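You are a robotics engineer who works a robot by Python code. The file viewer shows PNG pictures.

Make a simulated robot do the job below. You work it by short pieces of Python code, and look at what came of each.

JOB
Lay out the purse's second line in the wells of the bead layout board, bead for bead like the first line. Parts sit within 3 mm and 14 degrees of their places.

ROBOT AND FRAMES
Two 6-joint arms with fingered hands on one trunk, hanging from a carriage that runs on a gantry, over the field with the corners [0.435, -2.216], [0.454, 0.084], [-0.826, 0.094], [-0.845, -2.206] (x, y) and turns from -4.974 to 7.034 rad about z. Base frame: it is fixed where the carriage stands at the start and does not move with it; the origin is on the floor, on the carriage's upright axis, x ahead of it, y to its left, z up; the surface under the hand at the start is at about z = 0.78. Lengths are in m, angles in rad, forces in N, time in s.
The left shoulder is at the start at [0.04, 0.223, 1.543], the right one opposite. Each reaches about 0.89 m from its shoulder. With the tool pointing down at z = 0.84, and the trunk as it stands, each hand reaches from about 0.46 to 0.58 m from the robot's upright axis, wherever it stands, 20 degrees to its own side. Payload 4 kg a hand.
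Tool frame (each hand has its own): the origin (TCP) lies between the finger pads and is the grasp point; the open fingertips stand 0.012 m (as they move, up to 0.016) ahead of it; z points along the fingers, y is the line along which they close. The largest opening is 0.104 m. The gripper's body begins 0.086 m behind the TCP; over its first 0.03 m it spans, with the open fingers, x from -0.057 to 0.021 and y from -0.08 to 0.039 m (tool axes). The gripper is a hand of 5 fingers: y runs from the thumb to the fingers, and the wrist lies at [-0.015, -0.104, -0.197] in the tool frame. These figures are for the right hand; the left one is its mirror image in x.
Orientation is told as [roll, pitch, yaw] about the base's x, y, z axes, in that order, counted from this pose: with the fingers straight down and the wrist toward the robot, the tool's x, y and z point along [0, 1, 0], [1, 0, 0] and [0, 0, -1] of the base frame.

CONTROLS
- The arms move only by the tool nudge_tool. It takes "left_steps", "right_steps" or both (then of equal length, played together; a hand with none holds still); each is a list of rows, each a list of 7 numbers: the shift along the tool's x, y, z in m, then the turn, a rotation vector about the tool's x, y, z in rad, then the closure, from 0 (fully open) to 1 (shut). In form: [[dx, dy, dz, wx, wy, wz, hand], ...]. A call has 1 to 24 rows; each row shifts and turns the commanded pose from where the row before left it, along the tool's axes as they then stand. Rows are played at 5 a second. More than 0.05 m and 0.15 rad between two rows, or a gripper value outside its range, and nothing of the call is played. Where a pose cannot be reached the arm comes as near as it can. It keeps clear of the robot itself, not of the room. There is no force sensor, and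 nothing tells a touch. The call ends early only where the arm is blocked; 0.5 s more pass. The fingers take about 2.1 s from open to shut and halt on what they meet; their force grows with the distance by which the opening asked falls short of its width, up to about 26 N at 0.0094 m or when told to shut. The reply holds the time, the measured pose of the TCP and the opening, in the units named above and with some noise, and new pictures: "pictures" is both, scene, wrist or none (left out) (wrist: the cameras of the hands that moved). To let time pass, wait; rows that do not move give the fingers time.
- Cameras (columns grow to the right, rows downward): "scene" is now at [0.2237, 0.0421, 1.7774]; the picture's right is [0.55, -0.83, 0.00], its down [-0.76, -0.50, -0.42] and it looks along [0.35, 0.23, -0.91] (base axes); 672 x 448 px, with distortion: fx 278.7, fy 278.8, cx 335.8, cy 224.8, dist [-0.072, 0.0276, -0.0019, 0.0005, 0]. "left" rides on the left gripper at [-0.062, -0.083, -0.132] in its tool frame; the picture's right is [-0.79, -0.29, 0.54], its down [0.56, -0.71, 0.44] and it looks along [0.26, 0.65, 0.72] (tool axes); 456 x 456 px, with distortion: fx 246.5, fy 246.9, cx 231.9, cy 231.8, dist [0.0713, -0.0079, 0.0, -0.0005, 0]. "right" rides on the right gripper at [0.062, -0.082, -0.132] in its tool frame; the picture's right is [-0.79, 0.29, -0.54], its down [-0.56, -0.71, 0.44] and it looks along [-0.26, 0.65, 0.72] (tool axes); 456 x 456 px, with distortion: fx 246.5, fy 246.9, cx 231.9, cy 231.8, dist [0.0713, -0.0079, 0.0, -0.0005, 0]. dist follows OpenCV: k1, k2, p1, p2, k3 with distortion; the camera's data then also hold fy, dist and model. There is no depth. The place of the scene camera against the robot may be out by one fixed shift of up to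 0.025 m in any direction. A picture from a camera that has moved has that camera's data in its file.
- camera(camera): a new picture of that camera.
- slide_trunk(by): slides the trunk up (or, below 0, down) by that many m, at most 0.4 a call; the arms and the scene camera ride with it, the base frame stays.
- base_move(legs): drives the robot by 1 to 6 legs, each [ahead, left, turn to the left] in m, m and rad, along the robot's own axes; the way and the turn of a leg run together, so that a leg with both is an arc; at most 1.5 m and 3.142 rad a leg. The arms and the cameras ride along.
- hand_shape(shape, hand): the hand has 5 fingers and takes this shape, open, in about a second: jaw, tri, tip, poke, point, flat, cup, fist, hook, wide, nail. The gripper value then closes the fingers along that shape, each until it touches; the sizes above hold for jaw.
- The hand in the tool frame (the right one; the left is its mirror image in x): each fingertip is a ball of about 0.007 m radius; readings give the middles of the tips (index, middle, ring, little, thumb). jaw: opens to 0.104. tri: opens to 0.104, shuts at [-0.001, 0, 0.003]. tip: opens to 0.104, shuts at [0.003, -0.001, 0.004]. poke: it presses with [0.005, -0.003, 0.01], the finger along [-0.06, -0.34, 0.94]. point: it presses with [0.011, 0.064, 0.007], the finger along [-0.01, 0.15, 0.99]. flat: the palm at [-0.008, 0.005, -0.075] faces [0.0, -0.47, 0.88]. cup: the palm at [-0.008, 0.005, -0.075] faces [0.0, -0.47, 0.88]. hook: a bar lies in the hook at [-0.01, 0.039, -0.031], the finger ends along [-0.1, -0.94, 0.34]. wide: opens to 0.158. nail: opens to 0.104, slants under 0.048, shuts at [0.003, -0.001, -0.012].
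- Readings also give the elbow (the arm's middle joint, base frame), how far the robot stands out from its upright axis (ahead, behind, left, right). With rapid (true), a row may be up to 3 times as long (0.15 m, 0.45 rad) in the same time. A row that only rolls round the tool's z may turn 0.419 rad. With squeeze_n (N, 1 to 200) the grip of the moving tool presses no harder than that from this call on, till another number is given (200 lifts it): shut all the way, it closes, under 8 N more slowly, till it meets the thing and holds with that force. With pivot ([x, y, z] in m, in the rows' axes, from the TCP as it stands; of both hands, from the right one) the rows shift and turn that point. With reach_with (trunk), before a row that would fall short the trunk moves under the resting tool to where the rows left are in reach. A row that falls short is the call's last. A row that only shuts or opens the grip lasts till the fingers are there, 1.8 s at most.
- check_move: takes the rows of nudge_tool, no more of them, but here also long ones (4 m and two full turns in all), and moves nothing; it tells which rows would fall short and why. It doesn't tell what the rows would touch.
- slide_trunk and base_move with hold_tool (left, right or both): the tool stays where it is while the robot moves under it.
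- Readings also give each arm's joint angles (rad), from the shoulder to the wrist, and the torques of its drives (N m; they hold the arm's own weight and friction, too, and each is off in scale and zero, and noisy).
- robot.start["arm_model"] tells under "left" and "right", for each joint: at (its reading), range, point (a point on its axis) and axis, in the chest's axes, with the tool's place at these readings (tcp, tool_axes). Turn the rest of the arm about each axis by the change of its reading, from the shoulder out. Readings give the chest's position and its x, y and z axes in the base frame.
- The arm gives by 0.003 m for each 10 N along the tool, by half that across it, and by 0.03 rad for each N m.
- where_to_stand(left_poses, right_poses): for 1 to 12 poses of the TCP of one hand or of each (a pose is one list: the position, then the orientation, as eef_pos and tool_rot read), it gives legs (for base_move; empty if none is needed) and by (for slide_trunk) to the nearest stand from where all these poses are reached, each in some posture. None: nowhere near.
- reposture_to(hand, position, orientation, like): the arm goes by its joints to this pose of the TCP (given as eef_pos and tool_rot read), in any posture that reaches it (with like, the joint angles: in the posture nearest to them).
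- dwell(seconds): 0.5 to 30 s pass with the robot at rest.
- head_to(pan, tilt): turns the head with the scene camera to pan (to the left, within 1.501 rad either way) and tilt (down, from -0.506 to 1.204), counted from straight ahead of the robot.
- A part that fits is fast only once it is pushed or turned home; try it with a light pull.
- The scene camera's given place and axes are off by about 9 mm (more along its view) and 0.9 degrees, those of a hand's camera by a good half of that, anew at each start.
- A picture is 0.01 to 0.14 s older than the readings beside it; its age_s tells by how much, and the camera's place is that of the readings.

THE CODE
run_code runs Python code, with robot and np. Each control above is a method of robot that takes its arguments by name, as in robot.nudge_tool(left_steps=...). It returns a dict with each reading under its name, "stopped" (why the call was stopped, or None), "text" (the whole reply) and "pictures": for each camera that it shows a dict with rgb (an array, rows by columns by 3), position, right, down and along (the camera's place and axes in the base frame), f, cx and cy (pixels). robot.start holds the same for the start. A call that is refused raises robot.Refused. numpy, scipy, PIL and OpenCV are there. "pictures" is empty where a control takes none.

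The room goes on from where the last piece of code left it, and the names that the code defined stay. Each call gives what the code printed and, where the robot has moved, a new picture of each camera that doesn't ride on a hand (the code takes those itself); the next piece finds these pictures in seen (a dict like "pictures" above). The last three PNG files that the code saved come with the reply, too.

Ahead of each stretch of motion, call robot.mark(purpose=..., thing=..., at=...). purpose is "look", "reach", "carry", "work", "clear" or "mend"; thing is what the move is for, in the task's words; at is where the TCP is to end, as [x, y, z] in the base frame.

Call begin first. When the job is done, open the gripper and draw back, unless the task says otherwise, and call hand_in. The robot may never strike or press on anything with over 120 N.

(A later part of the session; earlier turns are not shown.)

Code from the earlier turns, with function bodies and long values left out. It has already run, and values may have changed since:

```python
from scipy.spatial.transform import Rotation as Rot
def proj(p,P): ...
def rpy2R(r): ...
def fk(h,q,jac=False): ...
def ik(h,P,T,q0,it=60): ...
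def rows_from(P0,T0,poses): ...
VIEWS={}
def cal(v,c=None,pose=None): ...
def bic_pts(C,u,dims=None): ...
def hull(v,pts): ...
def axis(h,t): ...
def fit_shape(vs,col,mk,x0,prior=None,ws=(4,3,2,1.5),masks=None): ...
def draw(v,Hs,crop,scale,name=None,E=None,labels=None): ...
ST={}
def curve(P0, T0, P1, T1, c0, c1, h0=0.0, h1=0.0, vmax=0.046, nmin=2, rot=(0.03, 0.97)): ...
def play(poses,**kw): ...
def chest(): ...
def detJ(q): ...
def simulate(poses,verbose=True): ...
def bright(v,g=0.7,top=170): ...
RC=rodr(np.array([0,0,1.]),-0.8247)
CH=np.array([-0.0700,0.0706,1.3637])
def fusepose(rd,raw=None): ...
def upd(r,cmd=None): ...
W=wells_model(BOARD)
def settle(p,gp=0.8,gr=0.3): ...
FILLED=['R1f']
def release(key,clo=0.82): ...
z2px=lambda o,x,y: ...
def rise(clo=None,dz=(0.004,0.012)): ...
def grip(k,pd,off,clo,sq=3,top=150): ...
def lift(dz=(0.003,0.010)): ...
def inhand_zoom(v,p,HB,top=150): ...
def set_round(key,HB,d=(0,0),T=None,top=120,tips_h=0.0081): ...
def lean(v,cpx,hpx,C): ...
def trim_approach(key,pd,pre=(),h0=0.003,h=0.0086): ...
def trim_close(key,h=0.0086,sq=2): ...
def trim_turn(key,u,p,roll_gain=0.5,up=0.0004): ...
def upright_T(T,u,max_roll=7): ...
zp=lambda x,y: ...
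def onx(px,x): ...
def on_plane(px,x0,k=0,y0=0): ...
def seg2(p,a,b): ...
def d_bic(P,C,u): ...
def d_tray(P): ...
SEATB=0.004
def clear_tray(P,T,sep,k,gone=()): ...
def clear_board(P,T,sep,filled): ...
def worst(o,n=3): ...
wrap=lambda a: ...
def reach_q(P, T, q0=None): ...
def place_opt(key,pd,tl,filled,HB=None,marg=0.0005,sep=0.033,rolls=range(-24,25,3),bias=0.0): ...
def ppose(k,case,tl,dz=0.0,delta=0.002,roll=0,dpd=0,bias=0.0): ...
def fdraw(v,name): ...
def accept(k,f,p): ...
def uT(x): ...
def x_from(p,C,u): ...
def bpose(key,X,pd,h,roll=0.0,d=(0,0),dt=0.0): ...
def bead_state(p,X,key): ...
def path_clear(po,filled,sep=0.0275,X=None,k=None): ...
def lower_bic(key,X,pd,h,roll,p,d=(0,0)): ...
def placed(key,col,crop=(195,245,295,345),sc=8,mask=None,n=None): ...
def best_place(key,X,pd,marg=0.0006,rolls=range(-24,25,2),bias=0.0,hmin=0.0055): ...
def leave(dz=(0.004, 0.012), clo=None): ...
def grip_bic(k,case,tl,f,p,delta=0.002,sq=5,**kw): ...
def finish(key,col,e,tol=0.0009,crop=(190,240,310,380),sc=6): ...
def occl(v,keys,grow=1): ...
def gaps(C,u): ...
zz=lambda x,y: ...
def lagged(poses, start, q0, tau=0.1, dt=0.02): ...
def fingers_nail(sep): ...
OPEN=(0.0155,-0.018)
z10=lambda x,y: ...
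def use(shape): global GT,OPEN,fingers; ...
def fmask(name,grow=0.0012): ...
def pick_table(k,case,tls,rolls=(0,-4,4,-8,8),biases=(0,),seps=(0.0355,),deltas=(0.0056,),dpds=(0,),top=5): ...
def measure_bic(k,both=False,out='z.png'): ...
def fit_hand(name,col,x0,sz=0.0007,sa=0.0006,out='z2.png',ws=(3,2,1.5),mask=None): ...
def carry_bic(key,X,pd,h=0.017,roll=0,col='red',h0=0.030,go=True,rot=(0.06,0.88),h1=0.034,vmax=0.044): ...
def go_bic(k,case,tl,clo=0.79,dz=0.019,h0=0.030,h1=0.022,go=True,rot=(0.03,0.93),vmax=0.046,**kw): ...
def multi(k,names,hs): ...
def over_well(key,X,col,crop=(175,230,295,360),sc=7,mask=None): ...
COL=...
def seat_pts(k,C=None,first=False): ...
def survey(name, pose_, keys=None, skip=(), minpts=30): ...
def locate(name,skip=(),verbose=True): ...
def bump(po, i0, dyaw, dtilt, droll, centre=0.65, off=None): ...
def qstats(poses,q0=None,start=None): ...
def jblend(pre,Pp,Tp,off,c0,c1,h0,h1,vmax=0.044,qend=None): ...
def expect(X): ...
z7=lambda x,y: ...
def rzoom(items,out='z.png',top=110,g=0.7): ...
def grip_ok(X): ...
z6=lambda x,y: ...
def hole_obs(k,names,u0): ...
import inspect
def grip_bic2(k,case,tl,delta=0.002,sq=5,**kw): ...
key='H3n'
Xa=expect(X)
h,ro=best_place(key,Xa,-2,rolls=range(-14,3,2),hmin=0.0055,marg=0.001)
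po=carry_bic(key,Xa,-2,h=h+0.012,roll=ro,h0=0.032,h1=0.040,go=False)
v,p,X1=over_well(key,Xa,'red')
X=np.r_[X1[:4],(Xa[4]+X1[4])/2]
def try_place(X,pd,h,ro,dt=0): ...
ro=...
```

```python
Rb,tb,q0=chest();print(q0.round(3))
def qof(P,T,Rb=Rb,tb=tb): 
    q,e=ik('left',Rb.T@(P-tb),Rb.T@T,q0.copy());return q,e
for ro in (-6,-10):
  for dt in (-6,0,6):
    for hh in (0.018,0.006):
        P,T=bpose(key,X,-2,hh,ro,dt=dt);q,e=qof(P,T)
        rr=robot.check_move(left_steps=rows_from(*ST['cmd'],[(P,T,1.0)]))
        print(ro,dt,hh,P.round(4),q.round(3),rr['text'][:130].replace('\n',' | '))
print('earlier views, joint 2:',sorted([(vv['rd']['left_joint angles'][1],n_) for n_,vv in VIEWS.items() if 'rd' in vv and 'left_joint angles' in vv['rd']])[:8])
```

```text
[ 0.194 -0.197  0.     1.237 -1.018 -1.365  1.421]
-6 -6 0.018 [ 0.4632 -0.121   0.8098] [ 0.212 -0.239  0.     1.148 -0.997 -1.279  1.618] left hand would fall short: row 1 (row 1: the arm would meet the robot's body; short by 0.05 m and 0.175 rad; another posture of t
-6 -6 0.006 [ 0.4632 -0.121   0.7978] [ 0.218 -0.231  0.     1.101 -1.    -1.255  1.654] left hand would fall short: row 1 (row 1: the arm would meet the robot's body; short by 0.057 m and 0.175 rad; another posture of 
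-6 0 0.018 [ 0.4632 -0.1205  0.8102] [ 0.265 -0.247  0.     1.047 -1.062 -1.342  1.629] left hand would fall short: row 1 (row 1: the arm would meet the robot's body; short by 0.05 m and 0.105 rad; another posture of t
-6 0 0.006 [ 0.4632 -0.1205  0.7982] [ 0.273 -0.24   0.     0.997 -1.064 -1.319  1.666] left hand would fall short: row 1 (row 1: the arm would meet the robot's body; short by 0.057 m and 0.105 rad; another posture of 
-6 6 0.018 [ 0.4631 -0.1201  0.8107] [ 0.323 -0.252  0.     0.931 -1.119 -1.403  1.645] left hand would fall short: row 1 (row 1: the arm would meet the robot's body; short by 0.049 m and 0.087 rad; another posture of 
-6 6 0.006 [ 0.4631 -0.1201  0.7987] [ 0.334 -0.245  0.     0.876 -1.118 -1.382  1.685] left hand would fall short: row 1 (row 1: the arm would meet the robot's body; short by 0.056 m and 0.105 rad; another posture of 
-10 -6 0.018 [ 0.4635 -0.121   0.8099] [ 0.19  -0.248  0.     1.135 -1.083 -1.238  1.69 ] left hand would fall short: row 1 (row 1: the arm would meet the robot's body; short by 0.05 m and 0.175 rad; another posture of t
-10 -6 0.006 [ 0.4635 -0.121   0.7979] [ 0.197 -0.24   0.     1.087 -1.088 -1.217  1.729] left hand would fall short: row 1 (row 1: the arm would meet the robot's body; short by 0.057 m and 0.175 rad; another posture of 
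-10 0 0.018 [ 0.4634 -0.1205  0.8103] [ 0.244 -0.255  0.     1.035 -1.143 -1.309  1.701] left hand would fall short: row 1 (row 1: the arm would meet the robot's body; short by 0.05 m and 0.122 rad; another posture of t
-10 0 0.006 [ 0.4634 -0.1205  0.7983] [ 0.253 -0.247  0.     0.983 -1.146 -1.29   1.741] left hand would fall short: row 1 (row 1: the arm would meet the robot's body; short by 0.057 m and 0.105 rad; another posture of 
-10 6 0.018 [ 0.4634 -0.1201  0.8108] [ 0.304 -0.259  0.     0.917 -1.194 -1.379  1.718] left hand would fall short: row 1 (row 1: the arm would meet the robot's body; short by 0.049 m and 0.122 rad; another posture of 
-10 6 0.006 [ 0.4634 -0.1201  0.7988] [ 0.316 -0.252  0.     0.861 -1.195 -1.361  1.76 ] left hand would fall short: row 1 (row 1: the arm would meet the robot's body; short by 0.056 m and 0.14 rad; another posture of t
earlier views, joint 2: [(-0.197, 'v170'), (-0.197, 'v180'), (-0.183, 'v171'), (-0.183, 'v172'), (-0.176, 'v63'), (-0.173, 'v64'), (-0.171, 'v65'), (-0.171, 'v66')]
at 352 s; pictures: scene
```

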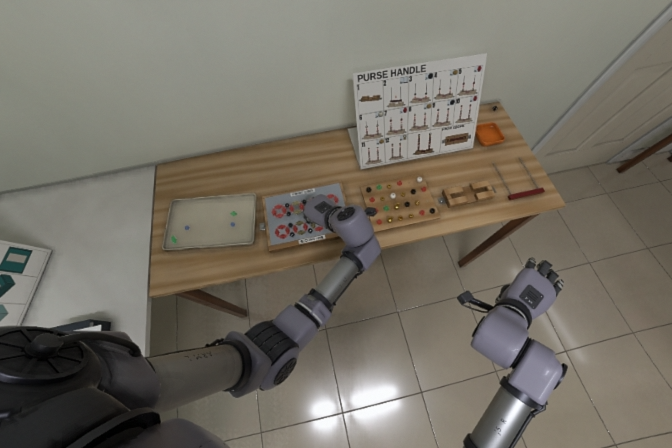

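```python
hd=ST['r']['robot x, y, heading'];print(hd,tb)
O=np.array([tb[0],tb[1],0.]);Rz=lambda a:Rot.from_rotvec([0,0,a]).as_matrix()
Ph,Th=bpose(key,X,-2,0.018,-8);Pp,Tp=bpose(key,X,-2,0.006,-8)
for dth in (-0.10,-0.05,0,0.05,0.10):
  for ov in (0,0.01,0.02):
    tgt=np.r_[Ph[:2]+[0,-ov],ST['P'][2]]
    d=tgt-(O+Rz(dth)@(ST['P']-O))
    Rb2=Rz(dth)@Rb;tb2=tb+d
    qa,_=qof(Ph,Th,Rb2,tb2);qb,_=qof(Pp,Tp,Rb2,tb2)
    print(dth,ov,'base shift',(d[:2]*1000).round(0),'q2',qa[1].round(3),qb[1].round(3),'q1',qa[0].round(3),'det',round(detJ(qa)*1000,1))
```

```text
[-0.075, 0.0725, -0.825] [-0.0699  0.0707  1.3635]
-0.1 0 base shift [ 1. 14.] q2 -0.189 -0.184 q1 0.23 det 46.8
-0.1 0.01 base shift [1. 4.] q2 -0.182 -0.176 q1 0.204 det 46.8
-0.1 0.02 base shift [ 1. -6.] q2 -0.173 -0.168 q1 0.178 det 46.7
-0.05 0 base shift [ -9. -13.] q2 -0.189 -0.183 q1 0.209 det 46.3
-0.05 0.01 base shift [ -9. -23.] q2 -0.18 -0.174 q1 0.184 det 46.2
-0.05 0.02 base shift [ -9. -33.] q2 -0.17 -0.165 q1 0.159 det 46.0
0 0 base shift [-17. -40.] q2 -0.187 -0.181 q1 0.188 det 45.7
0 0.01 base shift [-17. -50.] q2 -0.177 -0.171 q1 0.164 det 45.6
0 0.02 base shift [-17. -60.] q2 -0.167 -0.161 q1 0.141 det 45.3
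0.05 0 base shift [-24. -68.] q2 -0.186 -0.179 q1 0.167 det 45.0
0.05 0.01 base shift [-24. -78.] q2 -0.174 -0.168 q1 0.145 det 44.8
0.05 0.02 base shift [-24. -88.] q2 -0.163 -0.157 q1 0.123 det 44.4
0.1 0 base shift [-29. -96.] q2 -0.183 -0.177 q1 0.147 det 44.2
0.1 0.01 base shift [ -29. -106.] q2 -0.171 -0.165 q1 0.126 det 43.9
0.1 0.02 base shift [ -29. -116.] q2 -0.158 -0.152 q1 0.106 det 43.5
at 352 s; pictures: none, as the robot has not moved
```

```python
print(sorted({(vv['rd']['left_joint angles'][1],vv['rd']['left_joint angles'][0]) for n_,vv in VIEWS.items() if 'rd' in vv and 'left_joint angles' in vv['rd']})[:30])
for d,dth in (([-0.02,-0.08],0),([-0.04,-0.08],0),([0,-0.09],0),([0,-0.05],-0.1),([0,0],-0.2),([-0.02,-0.1],0)):
    Rb2=Rz(dth)@Rb;tb2=tb+np.r_[d,0]
    out=[qof(P_,T_,Rb2,tb2)[0] for P_,T_ in ((ST['P'],ST['T']),(Ph,Th),(Pp,Tp),(Pp+[-0.01,0.01,0.06],Tp))]
    print(d,dth,[(float(q[0].round(2)),float(q[1].round(3))) for q in out],out[2].round(2))
```

```text
[(-0.197, 0.113), (-0.197, 0.194), (-0.183, 0.105), (-0.176, 0.175), (-0.173, 0.176), (-0.171, 0.178), (-0.162, 0.119), (-0.141, 0.417), (-0.126, 0.143), (-0.12, 0.283), (-0.12, 0.288), (-0.119, 0.147), (-0.119, 0.419), (-0.117, 0.147), (-0.117, 0.321), (-0.117, 0.422), (-0.115, 0.319), (-0.113, 0.321), (-0.112, 0.375), (-0.112, 0.377), (-0.106, 0.175), (-0.103, 0.175), (-0.07, 0.127), (-0.065, 0.113), (-0.065, 0.124), (-0.065, 0.15), (-0.063, 0.117), (-0.059, 0.035), (-0.059, 0.086), (-0.058, 0.035)]
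[-0.02, -0.08] 0 [(0.06, -0.059), (0.1, -0.139), (0.11, -0.134), (0.06, -0.166)] [ 0.11 -0.13  0.    1.23 -0.99 -1.28  1.58]
[-0.04, -0.08] 0 [(0.1, -0.023), (0.14, -0.104), (0.15, -0.1), (0.09, -0.125)] [ 0.15 -0.1   0.    1.19 -0.95 -1.28  1.58]
[0, -0.09] 0 [(-0.0, -0.083), (0.04, -0.163), (0.04, -0.157), (-0.01, -0.196)] [ 0.04 -0.16  0.    1.3  -1.01 -1.29  1.58]
[0, -0.05] -0.1 [(0.02, -0.05), (0.07, -0.129), (0.08, -0.124), (0.03, -0.158)] [ 0.08 -0.12  0.    1.27 -0.97 -1.36  1.64]
[0, 0] -0.2 [(0.06, -0.021), (0.13, -0.096), (0.14, -0.093), (0.09, -0.121)] [ 0.14 -0.09  0.    1.2  -0.93 -1.42  1.71]
[-0.02, -0.1] 0 [(0.02, -0.028), (0.06, -0.114), (0.06, -0.109), (0.01, -0.138)] [ 0.06 -0.11  0.    1.29 -0.96 -1.28  1.56]
at 352 s; pictures: none, as the robot has not moved
```

```python
d=np.array([-0.035,-0.075]);th=-0.825
leg=[float(d@[np.cos(th),np.sin(th)]),float(d@[-np.sin(th),np.cos(th)]),0.0];print(leg)
robot.mark(purpose='carry',thing='red bicone bead to its well in the second line',at=[float(t) for t in Pp])
r=robot.base_move(legs=[leg],hold_tool='left');print(r['text'])
upd(r)
```

```text
[0.03134158987165899, -0.07660094480041825, 0.0]
clock: 354.2
left_eef_pos: [0.4798, -0.0806, 0.8344]
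left_tool_rot: [0.099, -0.158, 0.411]
left_width: 0.0079
left_shape: nail
left_fingertips: [[-0.0068, 0.0099, -0.0108], [0.01, -0.0035, -0.053], [0.0269, -0.0057, -0.0614], [0.0417, -0.0085, -0.0662], [-0.0006, -0.014, -0.0135]]
left_joint angles: [0.098, -0.038, 0.0, 1.389, -0.848, -1.354, 1.344]
left_joint torques: [10.44, 0.52, -0.08, 6.03, -1.54, 0.04, 0.15]
left_elbow: [0.1209, 0.0631, 1.023]
right_eef_pos: [0.121, -0.56, 0.945]
right_tool_rot: [-0.116, -0.499, -1.027]
right_width: 0.1034
right_shape: jaw
right_fingertips: [[0.0114, 0.0588, 0.0029], [-0.0094, 0.059, 0.0038], [-0.0306, 0.0581, 0.0004], [-0.0544, 0.0549, -0.0185], [0.0006, -0.059, 0.0024]]
right_joint angles: [0.002, 0.0, 0.0, 1.899, 2.751, 0.808, -2.848]
right_joint torques: [8.4, -0.61, -1.15, 6.75, 0.2, -1.14, 0.07]
right_elbow: [-0.221, -0.21, 1.0201]
trunk travel left (down, up): [-0.536, 0.264]
robot x, y, heading: [-0.099, -0.0048, -0.823]
stands out: [0.627, 0.094, 0.421, 0.279]
chest position: [-0.1061, -0.0041, 1.363]
chest axes: [[0.6789, -0.7343, 0.0001], [0.7343, 0.6789, -0.0001], [0.0, 0.0001, 1.0]]
head pan, tilt: [0.585, 1.138]
at 354 s; pictures: scene
```

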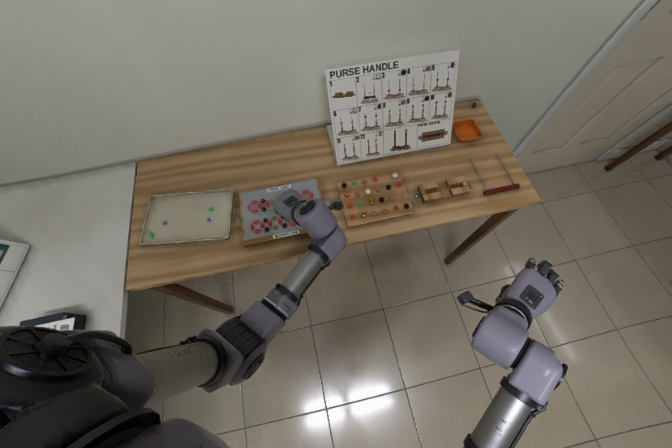

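```python
v,p,X2=over_well(key,X,'red')
X=np.r_[(X1[:4]+X2[:4])/2,(Xa[4]+(X1[4]+X2[4])/2)/2];print(np.degrees(X[3:]))
h,ro=best_place(key,X,-2,rolls=range(-14,3,2),hmin=0.0058,marg=0.001)
```

```text
v181 no landmarks
v181 in hand mm [-3.  -2.7 -4.5] along pinch -1.9 along bead -0.4 below tips 8.0 skew 15.9 tilt -2.3 rms 0.5 33
bead-well mm [ 44.6 100.2  42.3] yaw -5.7 tilt 7.1
true-cmd [0. 0. 0.] [-0.0068, 0.0099, -0.0108] [-0.0006, -0.014, -0.0135]
[29.8234 -6.0162]
release height 0.0058 roll -8 [('V3l', 1.1), ('board', 3.5), ('H3f', 4.3)]
at 354 s; pictures: z2.png, z.png
```

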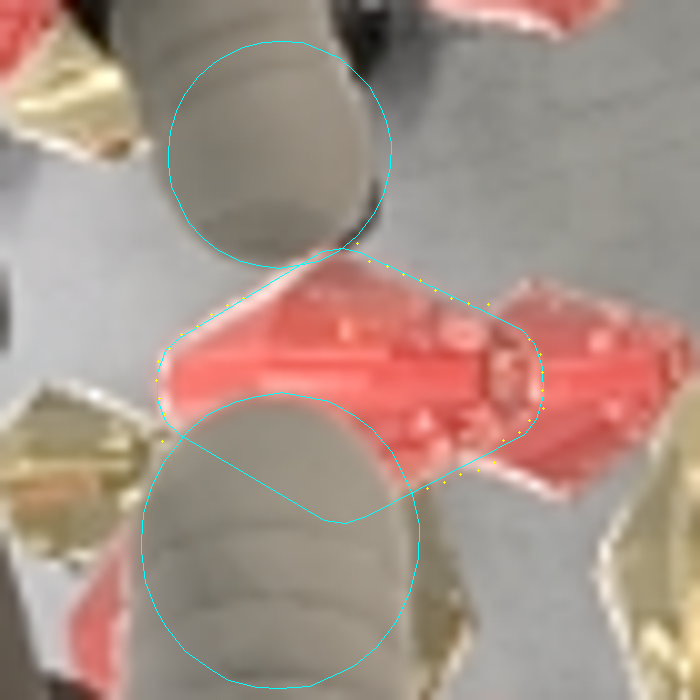

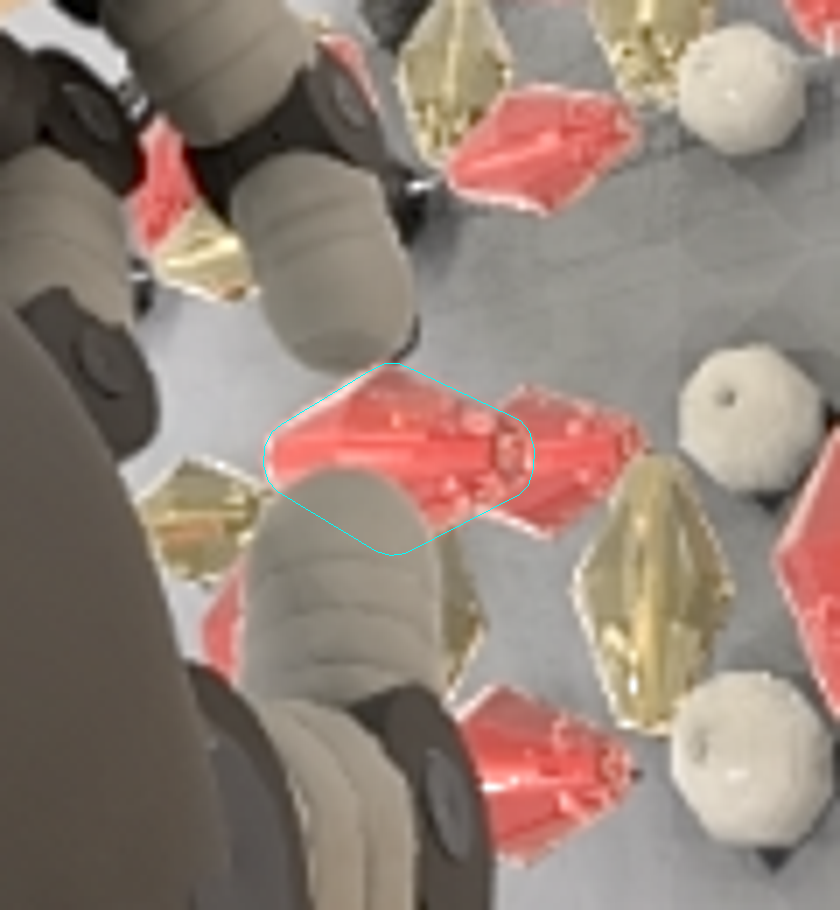

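```python
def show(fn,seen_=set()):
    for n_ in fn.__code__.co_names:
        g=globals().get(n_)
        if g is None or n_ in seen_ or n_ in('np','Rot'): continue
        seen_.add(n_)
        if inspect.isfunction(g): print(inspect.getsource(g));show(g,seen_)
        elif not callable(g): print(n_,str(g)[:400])
show(fusepose)
```

```text
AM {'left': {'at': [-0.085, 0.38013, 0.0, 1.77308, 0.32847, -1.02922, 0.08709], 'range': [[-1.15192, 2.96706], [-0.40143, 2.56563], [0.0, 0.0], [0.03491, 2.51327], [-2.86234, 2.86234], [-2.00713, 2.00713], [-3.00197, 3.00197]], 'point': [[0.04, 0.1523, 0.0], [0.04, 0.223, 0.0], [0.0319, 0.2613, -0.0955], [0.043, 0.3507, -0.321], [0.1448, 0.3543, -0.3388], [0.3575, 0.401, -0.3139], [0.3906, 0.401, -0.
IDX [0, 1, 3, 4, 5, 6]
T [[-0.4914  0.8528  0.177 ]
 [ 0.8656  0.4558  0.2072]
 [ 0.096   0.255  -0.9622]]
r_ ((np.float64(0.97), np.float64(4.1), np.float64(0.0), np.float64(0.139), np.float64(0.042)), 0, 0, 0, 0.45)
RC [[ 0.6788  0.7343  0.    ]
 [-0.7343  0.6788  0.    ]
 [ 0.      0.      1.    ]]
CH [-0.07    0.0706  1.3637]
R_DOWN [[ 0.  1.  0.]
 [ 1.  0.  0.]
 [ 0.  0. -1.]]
at 354 s; pictures: none, as the robot has not moved
```

```python
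rd=ST['r'];Pf,Tf=fk('left',np.array(rd['left_joint angles']))
c_a=np.array(rd['left_eef_pos'])-RC@Pf;print(c_a,rd['chest position'])
CH2=np.r_[(c_a[:2]+np.array(rd['chest position'][:2]))/2,CH[2]];print(CH2)
def fusepose(rd,raw=None):
    q=np.array(rd['left_joint angles']);Pf,Tf=fk('left',q);ch=np.array(rd['chest position'])
    if abs(rd['robot x, y, heading'][2])<0.1: Rc=np.eye(3);c0=np.array([0,0,1.5437])
    else: Rc=RC;c0=(CH if ch[1]>0.04 else CH2)+[0,0,0.06*round((ch[2]-1.363)/0.06)]
    Pf=Rc@Pf+c0;Tf=Rc@Tf;Pe=np.array(rd['left_eef_pos']);Te=rpy2R(rd['left_tool_rot'])
    return Pf*0.8+Pe*0.2,Rot.from_rotvec(0.4*Rot.from_matrix(Te@Tf.T).as_rotvec()).as_matrix()@Tf
upd(rd);print(ST['P'])
v,p,X2=over_well(key,X,'red')
settle(p,0.8)
Ph,Th=bpose(key,X,-2,h+0.011,ro);Pp,Tp=bpose(key,X,-2,h,ro)
po=curve(*ST['cmd'],Ph,Th,1,1,h0=0.0,h1=0.016,rot=(0,0.8),vmax=0.02);simulate(po);print(path_clear(po,FILLED));print([a.round(4) for a,b,c in po])
print(robot.check_move(left_steps=rows_from(*ST['cmd'],po+[(Pp,Tp,1.0)]))['text'][:300])
```

```text
[-0.1055 -0.0047  1.3631] [-0.1061, -0.0041, 1.363]
[-0.1058 -0.0044  1.3637]
[ 0.4796 -0.0804  0.8349]
v182 wells 0 beads 7 true-read mm/mrad [ 0.4  0.2  0.3  0.  -0.   0. ] res 0.41
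v182 in hand mm [-3.  -2.7 -4.6] along pinch -1.9 along bead -0.4 below tips 7.9 skew 16.6 tilt -3.2 rms 0.31 30
bead-well mm [16.3 40.3 42.7] yaw -6.5 tilt 6.3
true-cmd [0.4 0.2 0.3] [-0.0068, 0.0099, -0.0108] [-0.0006, -0.014, -0.0135]
sim n 4 err 0.0000 maxdq 0.08 lim/det [ 0.29 43.55] True
[26.7, 25.4, 17.5, 10.5]
[array([ 0.4767, -0.0881,  0.8316]), array([ 0.4699, -0.1046,  0.8274]), array([ 0.4642, -0.1186,  0.8178]), array([ 0.4634, -0.1206,  0.8091])]
every row is in reach
left fingertips at the last pose, as now bent (base frame): [[0.472, -0.124, 0.81], [0.447, -0.119, 0.849], [0.436, -0.106, 0.857], [0.425, -0.095, 0.862], [0.449, -0.129, 0.808]]
at 354 s; pictures: scene, z2.png, z.png
```

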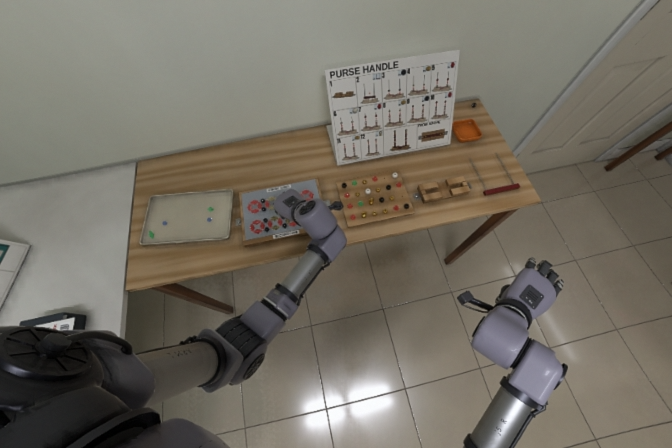

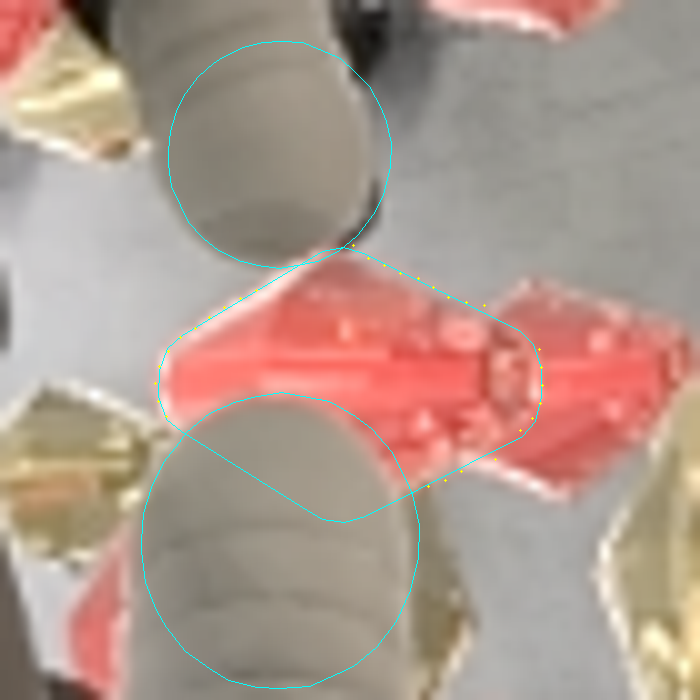

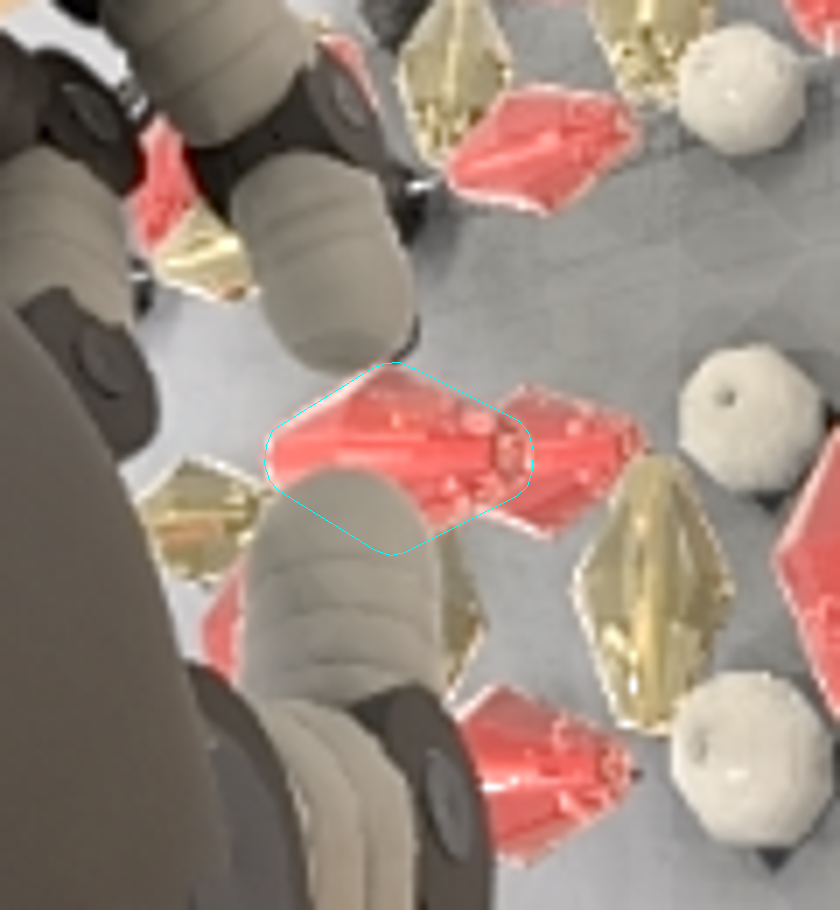

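```python
robot.mark(purpose='carry',thing='red bicone bead to its well in the second line',at=[float(t) for t in Pp])
r=play(po);print([l for l in r['text'].split('\n') if 'reach' in l])
v,p,X3=over_well(key,X,'red')
```

```text
t 355.4 stop None pos [ 0.4619 -0.1203  0.808 ] yaw 28.0 err mm [-1.5  0.4 -1.1] mrad [ 1.  3. -2.] w 0.0079
[]
v183 wells 0 beads 2 true-read mm/mrad [ 1.6 -0.2  0.2 -0.  -0.  -0. ] res 0.42
v183 in hand mm [-3.2 -2.7 -4.9] along pinch -1.8 along bead -0.6 below tips 7.6 skew 16.2 tilt -2.5 rms 0.52 29
bead-well mm [ 0.1  0.  16.2] yaw -2.0 tilt 3.6
true-cmd [ 0.1  0.1 -0.9] [-0.0068, 0.0099, -0.0108] [-0.0006, -0.014, -0.0135]
at 355 s; pictures: scene, z2.png, z.png
```

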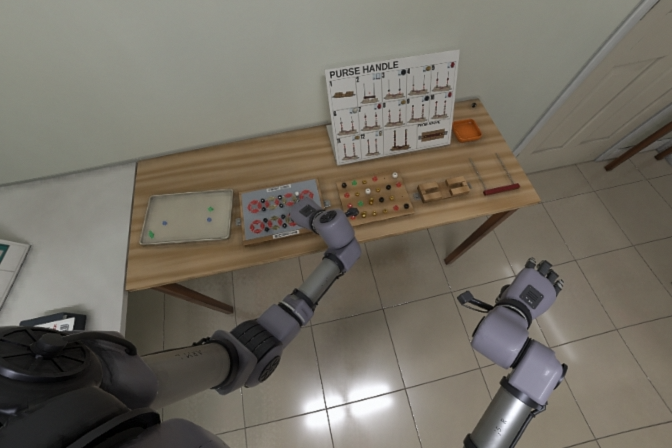

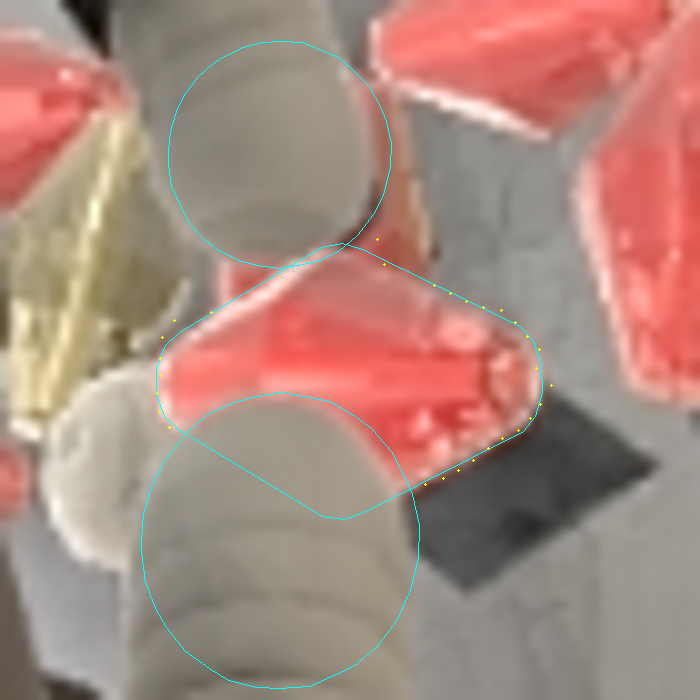

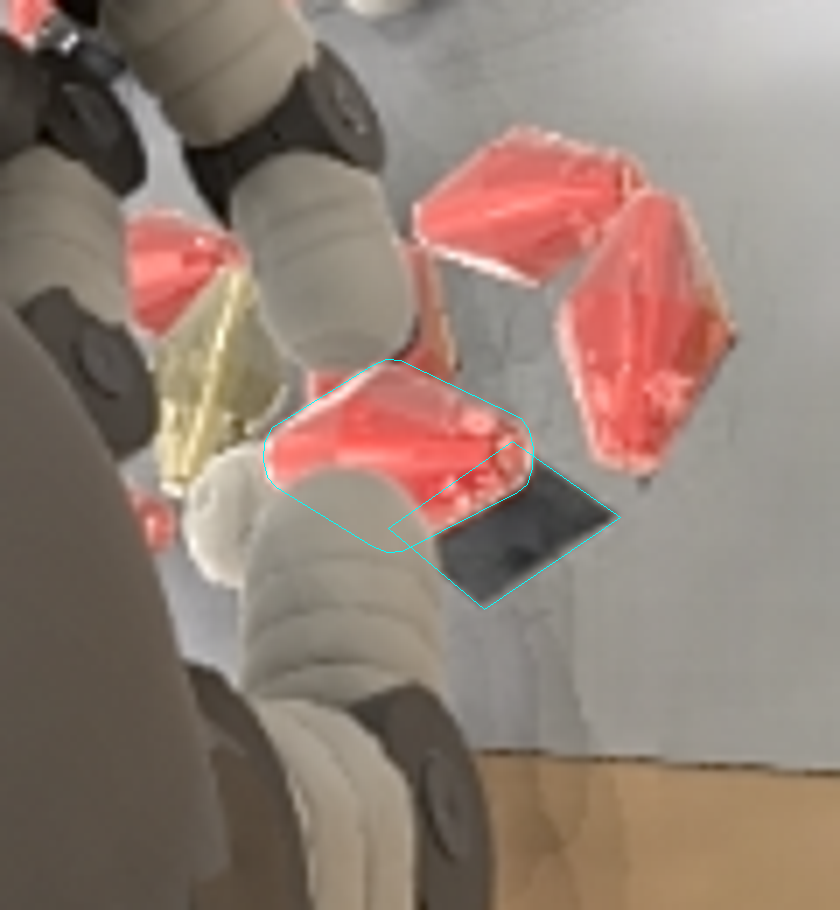

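```python
CH2=CH2+[0.001,0,0]
p,e=lower_bic(key,X,-2,h,ro,p);print(e*1000)
if np.linalg.norm(e)<0.0025: v,p,x=finish(key,'red',e,crop=(180,235,310,385))
```

```text
clear [7.4, 3.9, 1.9]
t 356.4 stop None pos [ 0.4632 -0.1203  0.7988] yaw 28.0 err mm [-0.3  0.3  0.7] mrad [ 1.  2. -3.] w 0.0079
v184 wells 0 beads 1 true-read mm/mrad [ 0.2 -0.1 -0.   0.   0.   0. ] res 0.04
bead-well mm [-0.1  0.2  6.5] yaw -2.2 tilt 0.0
[-0.1054  0.16    0.7022]
t 357.8 stop None pos [ 0.463  -0.1204  0.7986] yaw 28.0 err mm [-0.4  0.2  0.4] mrad [ 1.  3. -2.] w 0.0179
[-0.008, 0.0153, -0.0113] [-0.0003, -0.0181, -0.0129]
v185 wells 0 beads 1 true-read mm/mrad [ 0.3  0.1  0.1 -0.  -0.   0. ] res 0.03
v185 H3n off mm [0.4 1.5 0.1] yaw 0.4 tilt 14.6 rms 0.54 33
at 358 s; pictures: scene, z.png
```

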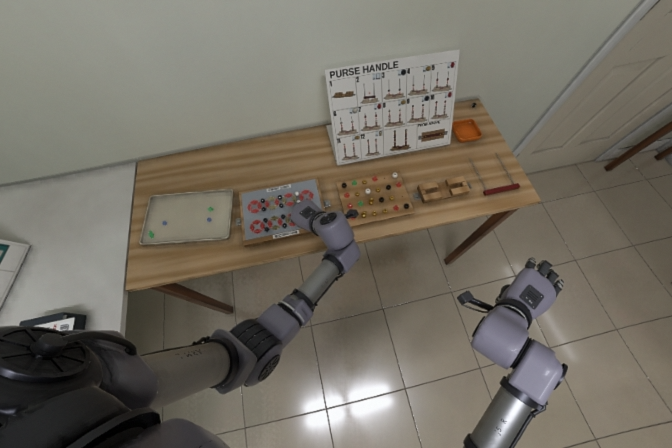

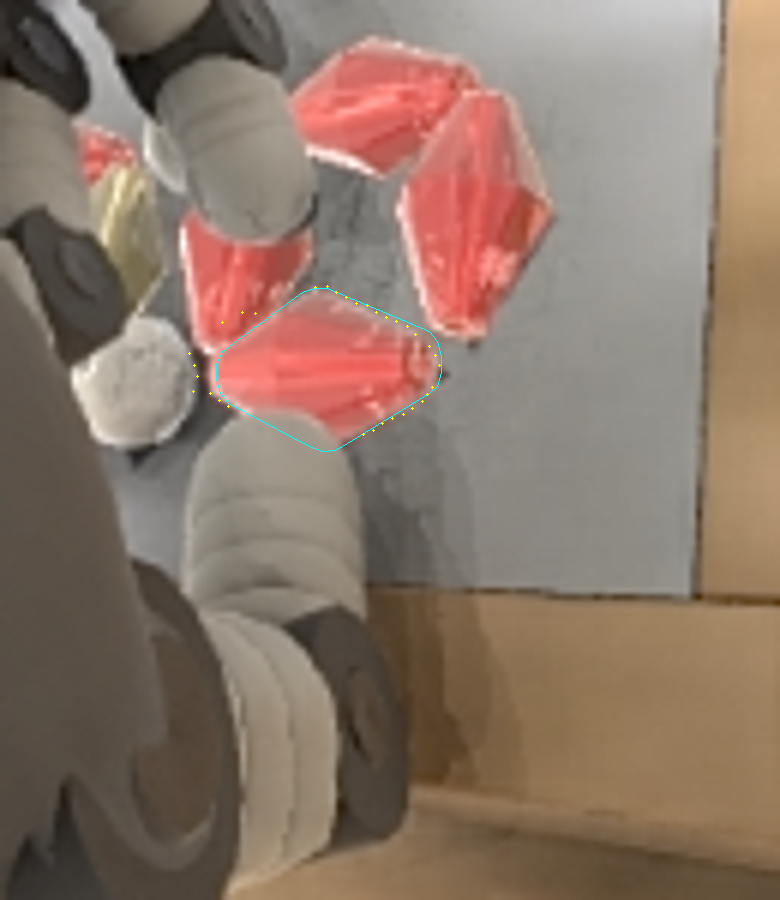

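```python
def fit_placed(names,key,poses=None,ws=(3,2,1.5)):
    vs=[];ms=[];C=W[key]+[0,0,SEATB];h0=np.pi/2 if key[0]=='H' else 0
    for i,n in enumerate(names):
        v=cal(VIEWS[n],None,VIEWS[n]['pose'] if poses is None else poses[i])
        near=[j for j in FILLED if j!=key and np.linalg.norm(W[j]-C)<0.036 and (W[j]-v['position'])@v['along']>0.04]
        vs.append(v);ms.append(fmask(n,0.0009)|occl(v,near,2))
    f=fit_shape(vs,COL[key],lambda x:bic_pts(x[:3],axis(x[3],x[4])),[*C,h0,0],prior=lambda x:np.array([(x[2]-C[2])/0.0004,x[4]/0.15]),ws=ws,masks=ms);x=f[0]
    print(names,key,'off mm',((x[:3]-C)*1000).round(1),'yaw %.1f tilt %.1f'%(np.degrees(x[3]-h0),np.degrees(x[4])),'rms',round(f[1],2),f[2]);return vs,f
vs,f=fit_placed(['v185'],'H3n');x=f[0]
draw(bright(vs[0]),[hull(vs[0],bic_pts(x[:3],axis(x[3],x[4])))],(200,270,270,325),13,'z.png',E=f[3][0])
vs,f=fit_placed(['v172'],'H2n');x=f[0]
draw(bright(vs[0]),[hull(vs[0],bic_pts(x[:3],axis(x[3],x[4])))],(200,270,270,325),13,'z2.png',E=f[3][0])
```

```text
['v185'] H3n off mm [-0.2  0.3  0. ] yaw -0.0 tilt 4.1 rms 0.41 28
['v172'] H2n off mm [-0.2 -0.2  0.1] yaw 0.6 tilt 4.5 rms 0.33 30
at 358 s; pictures: z.png, z2.png
```

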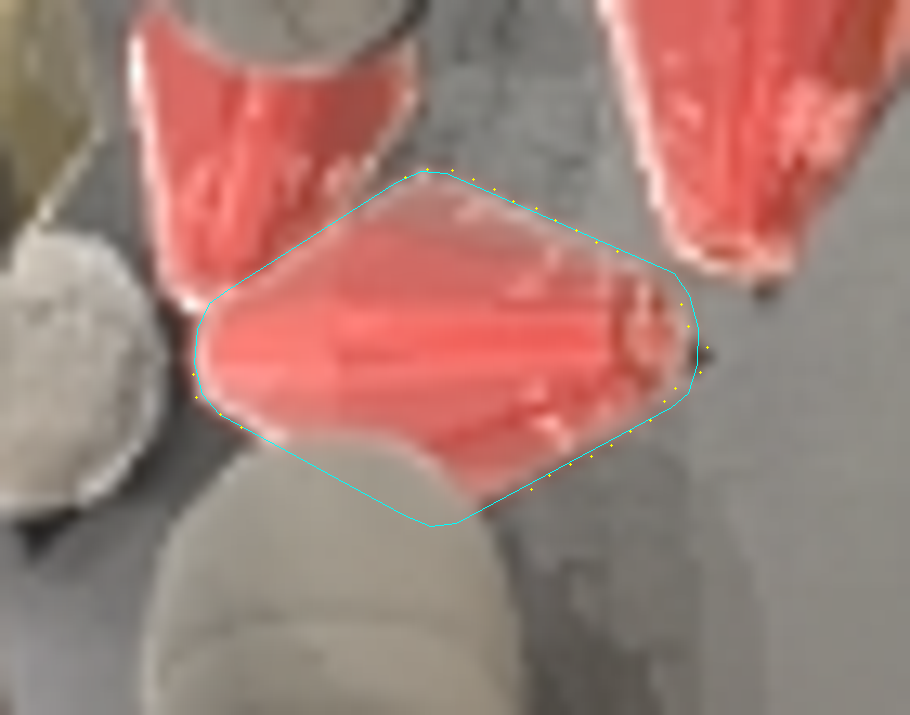

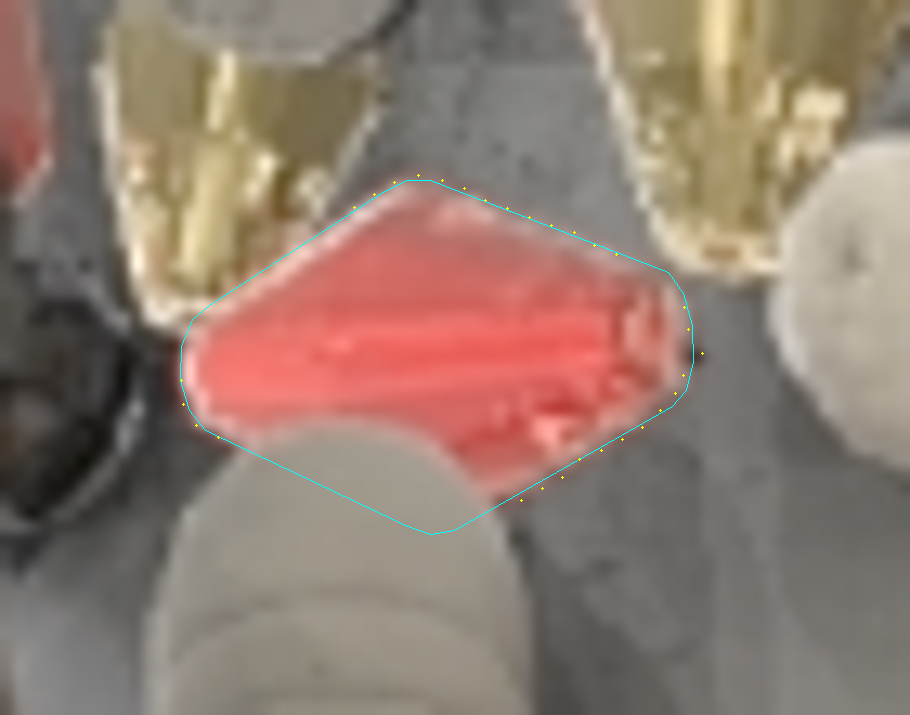

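```python
from PIL import Image
im=np.clip(bright(cal(VIEWS['v185']))['rgb'] if isinstance(bright(cal(VIEWS['v185'])),dict) else bright(cal(VIEWS['v185'])),0,255).astype('uint8')
op=[n_ for n_,vv in VIEWS.items() if 'rd' in vv and vv['rd'].get('left_width',0)>0.05];print([(n_,VIEWS[n_]['rd']['left_width'],VIEWS[n_]['rd']['left_shape']) for n_ in op])
ims=[im]+[np.clip(VIEWS[n_]['rgb'],0,255).astype('uint8') for n_ in op[-1:]]
Image.fromarray(np.hstack(ims)).resize((912*len(ims),912),Image.LANCZOS).save('z.png')
print({k:W[k].round(4) for k in W});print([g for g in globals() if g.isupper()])
```

```text
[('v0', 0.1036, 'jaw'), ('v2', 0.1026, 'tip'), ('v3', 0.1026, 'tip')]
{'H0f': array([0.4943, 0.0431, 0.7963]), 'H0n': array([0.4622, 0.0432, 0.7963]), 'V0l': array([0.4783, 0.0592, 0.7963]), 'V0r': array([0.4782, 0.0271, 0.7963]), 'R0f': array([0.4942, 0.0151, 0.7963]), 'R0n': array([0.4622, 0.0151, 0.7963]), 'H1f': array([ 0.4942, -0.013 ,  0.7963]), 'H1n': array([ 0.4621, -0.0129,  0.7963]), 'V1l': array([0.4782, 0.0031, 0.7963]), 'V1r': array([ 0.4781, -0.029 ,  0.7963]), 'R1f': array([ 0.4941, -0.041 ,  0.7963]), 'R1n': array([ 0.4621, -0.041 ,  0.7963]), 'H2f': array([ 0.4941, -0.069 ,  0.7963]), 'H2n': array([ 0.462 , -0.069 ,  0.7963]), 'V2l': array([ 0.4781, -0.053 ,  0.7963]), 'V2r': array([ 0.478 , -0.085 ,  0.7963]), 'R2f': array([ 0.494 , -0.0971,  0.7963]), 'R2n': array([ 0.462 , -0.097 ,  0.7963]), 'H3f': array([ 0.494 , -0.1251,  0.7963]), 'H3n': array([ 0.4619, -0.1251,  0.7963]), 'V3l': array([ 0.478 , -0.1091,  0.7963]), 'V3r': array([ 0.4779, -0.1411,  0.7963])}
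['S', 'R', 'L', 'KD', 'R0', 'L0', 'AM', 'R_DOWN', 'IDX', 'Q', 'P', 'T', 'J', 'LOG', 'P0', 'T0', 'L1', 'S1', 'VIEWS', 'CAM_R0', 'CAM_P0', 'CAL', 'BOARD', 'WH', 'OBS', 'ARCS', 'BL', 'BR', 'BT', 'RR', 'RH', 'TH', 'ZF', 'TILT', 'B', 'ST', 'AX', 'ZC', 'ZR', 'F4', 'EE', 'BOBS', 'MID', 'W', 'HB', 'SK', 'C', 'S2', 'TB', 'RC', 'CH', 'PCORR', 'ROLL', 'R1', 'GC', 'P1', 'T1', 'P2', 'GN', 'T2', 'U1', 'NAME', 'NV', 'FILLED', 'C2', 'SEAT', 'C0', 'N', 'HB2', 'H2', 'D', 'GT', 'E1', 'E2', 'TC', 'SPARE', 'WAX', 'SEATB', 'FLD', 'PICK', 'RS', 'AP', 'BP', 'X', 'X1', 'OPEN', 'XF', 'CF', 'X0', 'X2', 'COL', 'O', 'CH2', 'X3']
at 358 s; pictures: z.png
```

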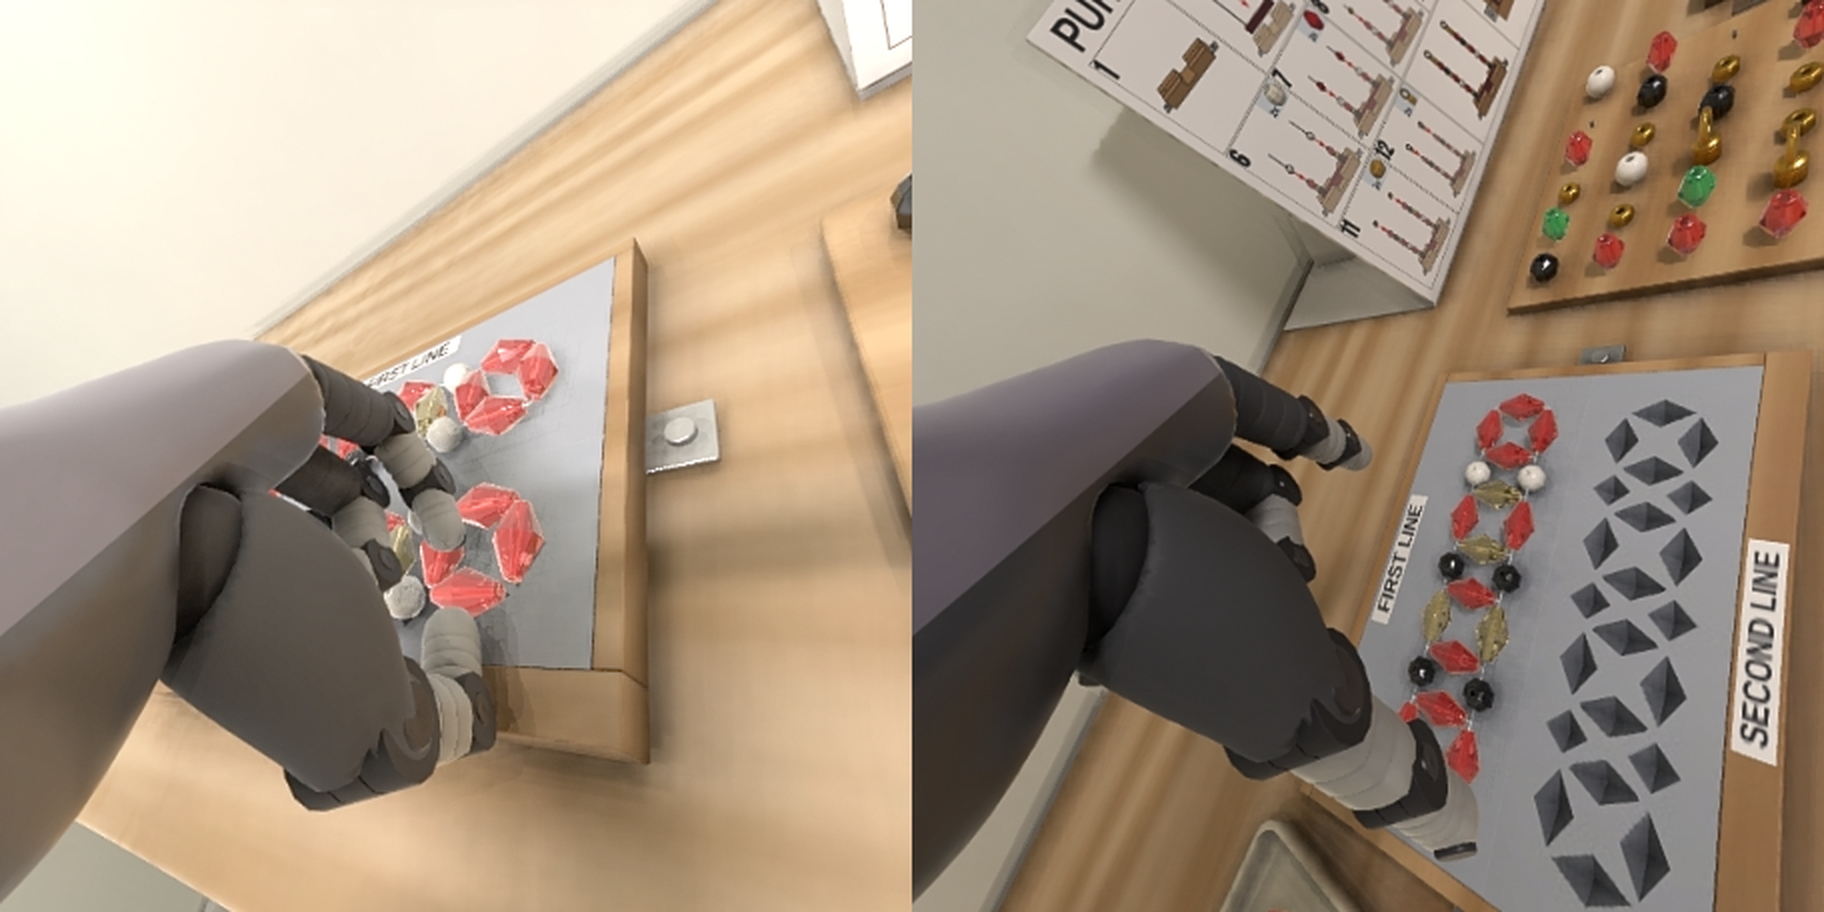

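```python
import cv2
poly=np.array([(0,200),(130,165),(165,175),(235,215),(235,240),(205,240),(210,310),(270,350),(290,420),(280,440),(200,400),(100,345),(0,456)],np.float32)
L2=np.array([W[k]+[0,0,0.003] for k in W]);L1_=L2+[0.066,0,0]
P0_,T0_=p;Rb,tb,q0=chest();res=[]
for x in np.arange(0.40,0.58,0.02):
  for y in np.arange(-0.08,0.17,0.02):
    for z in (0.88,0.90,0.92):
      for dy in (-50,-35,-20,0,15):
        for rx in (-10,0,15):
          for ry in (0,12,24):
            T=Rot.from_euler('zxy',[dy,rx,ry],degrees=True).as_matrix()@T0_;P=np.array([x,y,z]);v=cal(VIEWS['v185'],None,(P,T))
            U=proj(v,np.vstack([L2,L1_]))
            if U.min()<22 or U.max()>434 or np.linalg.norm(U-232,axis=1).max()>225: continue
            dm=min(-cv2.pointPolygonTest(poly,(float(a),float(b)),True) for a,b in U)
            if dm<18: continue
            dist=np.linalg.norm(L2-v['position'],axis=1).mean()
            res.append((dist+0.15*np.linalg.norm(P-P0_)+0.0003*(abs(dy)+abs(rx)+abs(ry)),dist,x,y,z,dy,rx,ry,dm))
res.sort();print(len(res))
for r_ in res[:25]:
    _,dist,x,y,z,dy,rx,ry,dm=r_;T=Rot.from_euler('zxy',[dy,rx,ry],degrees=True).as_matrix()@T0_;q,e=ik('left',Rb.T@(np.array([x,y,z])-tb),Rb.T@T,q0.copy())
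    print(np.round(r_,3),q.round(2),round(e,4),round(detJ(q)*1000,1))
```

```text
123
[ 0.277  0.254  0.44  -0.08   0.88  15.    15.     0.    18.023] [ 0.2  -0.16  0.    1.27 -1.15 -1.7   1.52] 0.0 47.3
[  0.283   0.237   0.46    0.04    0.88  -50.     15.      0.     18.24 ] [-0.4   0.38  0.    2.   -0.28 -1.12  0.63] 0.0 17.8
[ 0.284  0.26   0.42  -0.08   0.88  15.    15.     0.    22.949] [ 0.16 -0.2   0.    1.31 -1.19 -1.7   1.51] 0.0 46.4
[ 0.293  0.264  0.46  -0.08   0.9   15.    15.    12.    18.008] [ 0.31 -0.09  0.    1.27 -0.96 -1.82  1.3 ] 0.0 46.7
[ 0.293  0.267  0.4   -0.08   0.88  15.    15.     0.    21.092] [ 0.12 -0.24  0.    1.35 -1.23 -1.7   1.52] 0.0 45.3
[ 0.296  0.266  0.44  -0.08   0.9   15.    15.    12.    20.65 ] [ 0.27 -0.12  0.    1.32 -0.99 -1.83  1.29] 0.0 45.9
[  0.299   0.255   0.46    0.06    0.88  -50.      0.      0.     22.867] [-0.64  0.65  0.    2.   -0.23 -0.78  1.11] 0.0 10.5
[  0.301   0.253   0.46    0.04    0.9   -50.     15.      0.     30.344] [-0.4   0.42  0.    2.06 -0.25 -1.18  0.63] 0.0 16.1
[ 0.301  0.27   0.42  -0.08   0.9   15.    15.    12.    23.351] [ 0.23 -0.16  0.    1.37 -1.03 -1.84  1.29] 0.0 44.8
[ 0.301  0.279  0.42  -0.08   0.9    0.    15.     0.    18.044] [ 0.06 -0.22  0.    1.52 -1.18 -1.54  1.22] 0.0 41.1
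[ 0.301  0.277  0.4   -0.06   0.9    0.    15.     0.    21.161] [-0.02 -0.24  0.    1.61 -1.2  -1.53  1.21] 0.0 38.1
[  0.303   0.252   0.48    0.04    0.9   -50.     15.     12.     19.303] [-0.3   0.59  0.    2.02  0.11 -1.33  0.62] 0.0 16.5
[ 0.308  0.276  0.4   -0.08   0.9   15.    15.    12.    18.141] [ 0.19 -0.2   0.    1.41 -1.07 -1.84  1.28] 0.0 43.7
[  0.311   0.27    0.44    0.      0.92  -35.     15.      0.     19.603] [-0.24  0.08  0.    2.02 -0.61 -1.33  0.63] 0.0 21.4
[  0.311   0.267   0.46    0.      0.92  -35.     15.     12.     20.243] [-0.11  0.24  0.    2.   -0.3  -1.57  0.59] 0.0 22.7
[  0.312   0.264   0.44    0.04    0.9   -50.     15.      0.     20.26 ] [-0.44  0.36  0.    2.1  -0.29 -1.18  0.62] 0.0 15.5
[ 0.312  0.277  0.46  -0.08   0.92  15.    15.    24.    21.009] [ 0.4  -0.04  0.    1.26 -0.81 -1.97  1.13] 0.0 44.9
[ 0.314  0.278  0.44  -0.08   0.92  15.    15.    24.    21.468] [ 0.36 -0.07  0.    1.32 -0.84 -1.98  1.12] 0.0 44.0
[  0.315   0.268   0.46    0.02    0.92  -50.     15.      0.     26.912] [-0.33  0.36  0.    2.1  -0.26 -1.27  0.56] 0.0 16.3
[  0.317   0.266   0.44    0.06    0.9   -50.     15.      0.     18.243] [-0.51  0.45  0.    2.12 -0.27 -1.15  0.71] 0.0 13.7
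[ 0.317  0.281  0.42  -0.08   0.92  15.    15.    24.    21.073] [ 0.32 -0.11  0.    1.38 -0.88 -1.99  1.11] 0.0 43.0
[ 0.318  0.293  0.42  -0.08   0.92   0.    15.     0.    22.274] [ 0.07 -0.23  0.    1.58 -1.19 -1.57  1.17] 0.0 39.4
[  0.319   0.269   0.48    0.06    0.9   -50.      0.     12.     23.888] [-0.62  0.94  0.    2.04  0.2  -0.87  1.14] 0.0 7.6
[  0.32    0.269   0.48    0.02    0.92  -50.     15.     12.     24.395] [-0.23  0.54  0.    2.05  0.1  -1.43  0.57] 0.0 16.7
[  0.322   0.279   0.42    0.02    0.92  -35.     15.      0.     27.717] [-0.33  0.09  0.    2.09 -0.62 -1.32  0.65] 0.0 18.8
at 358 s; pictures: none, as the robot has not moved
```

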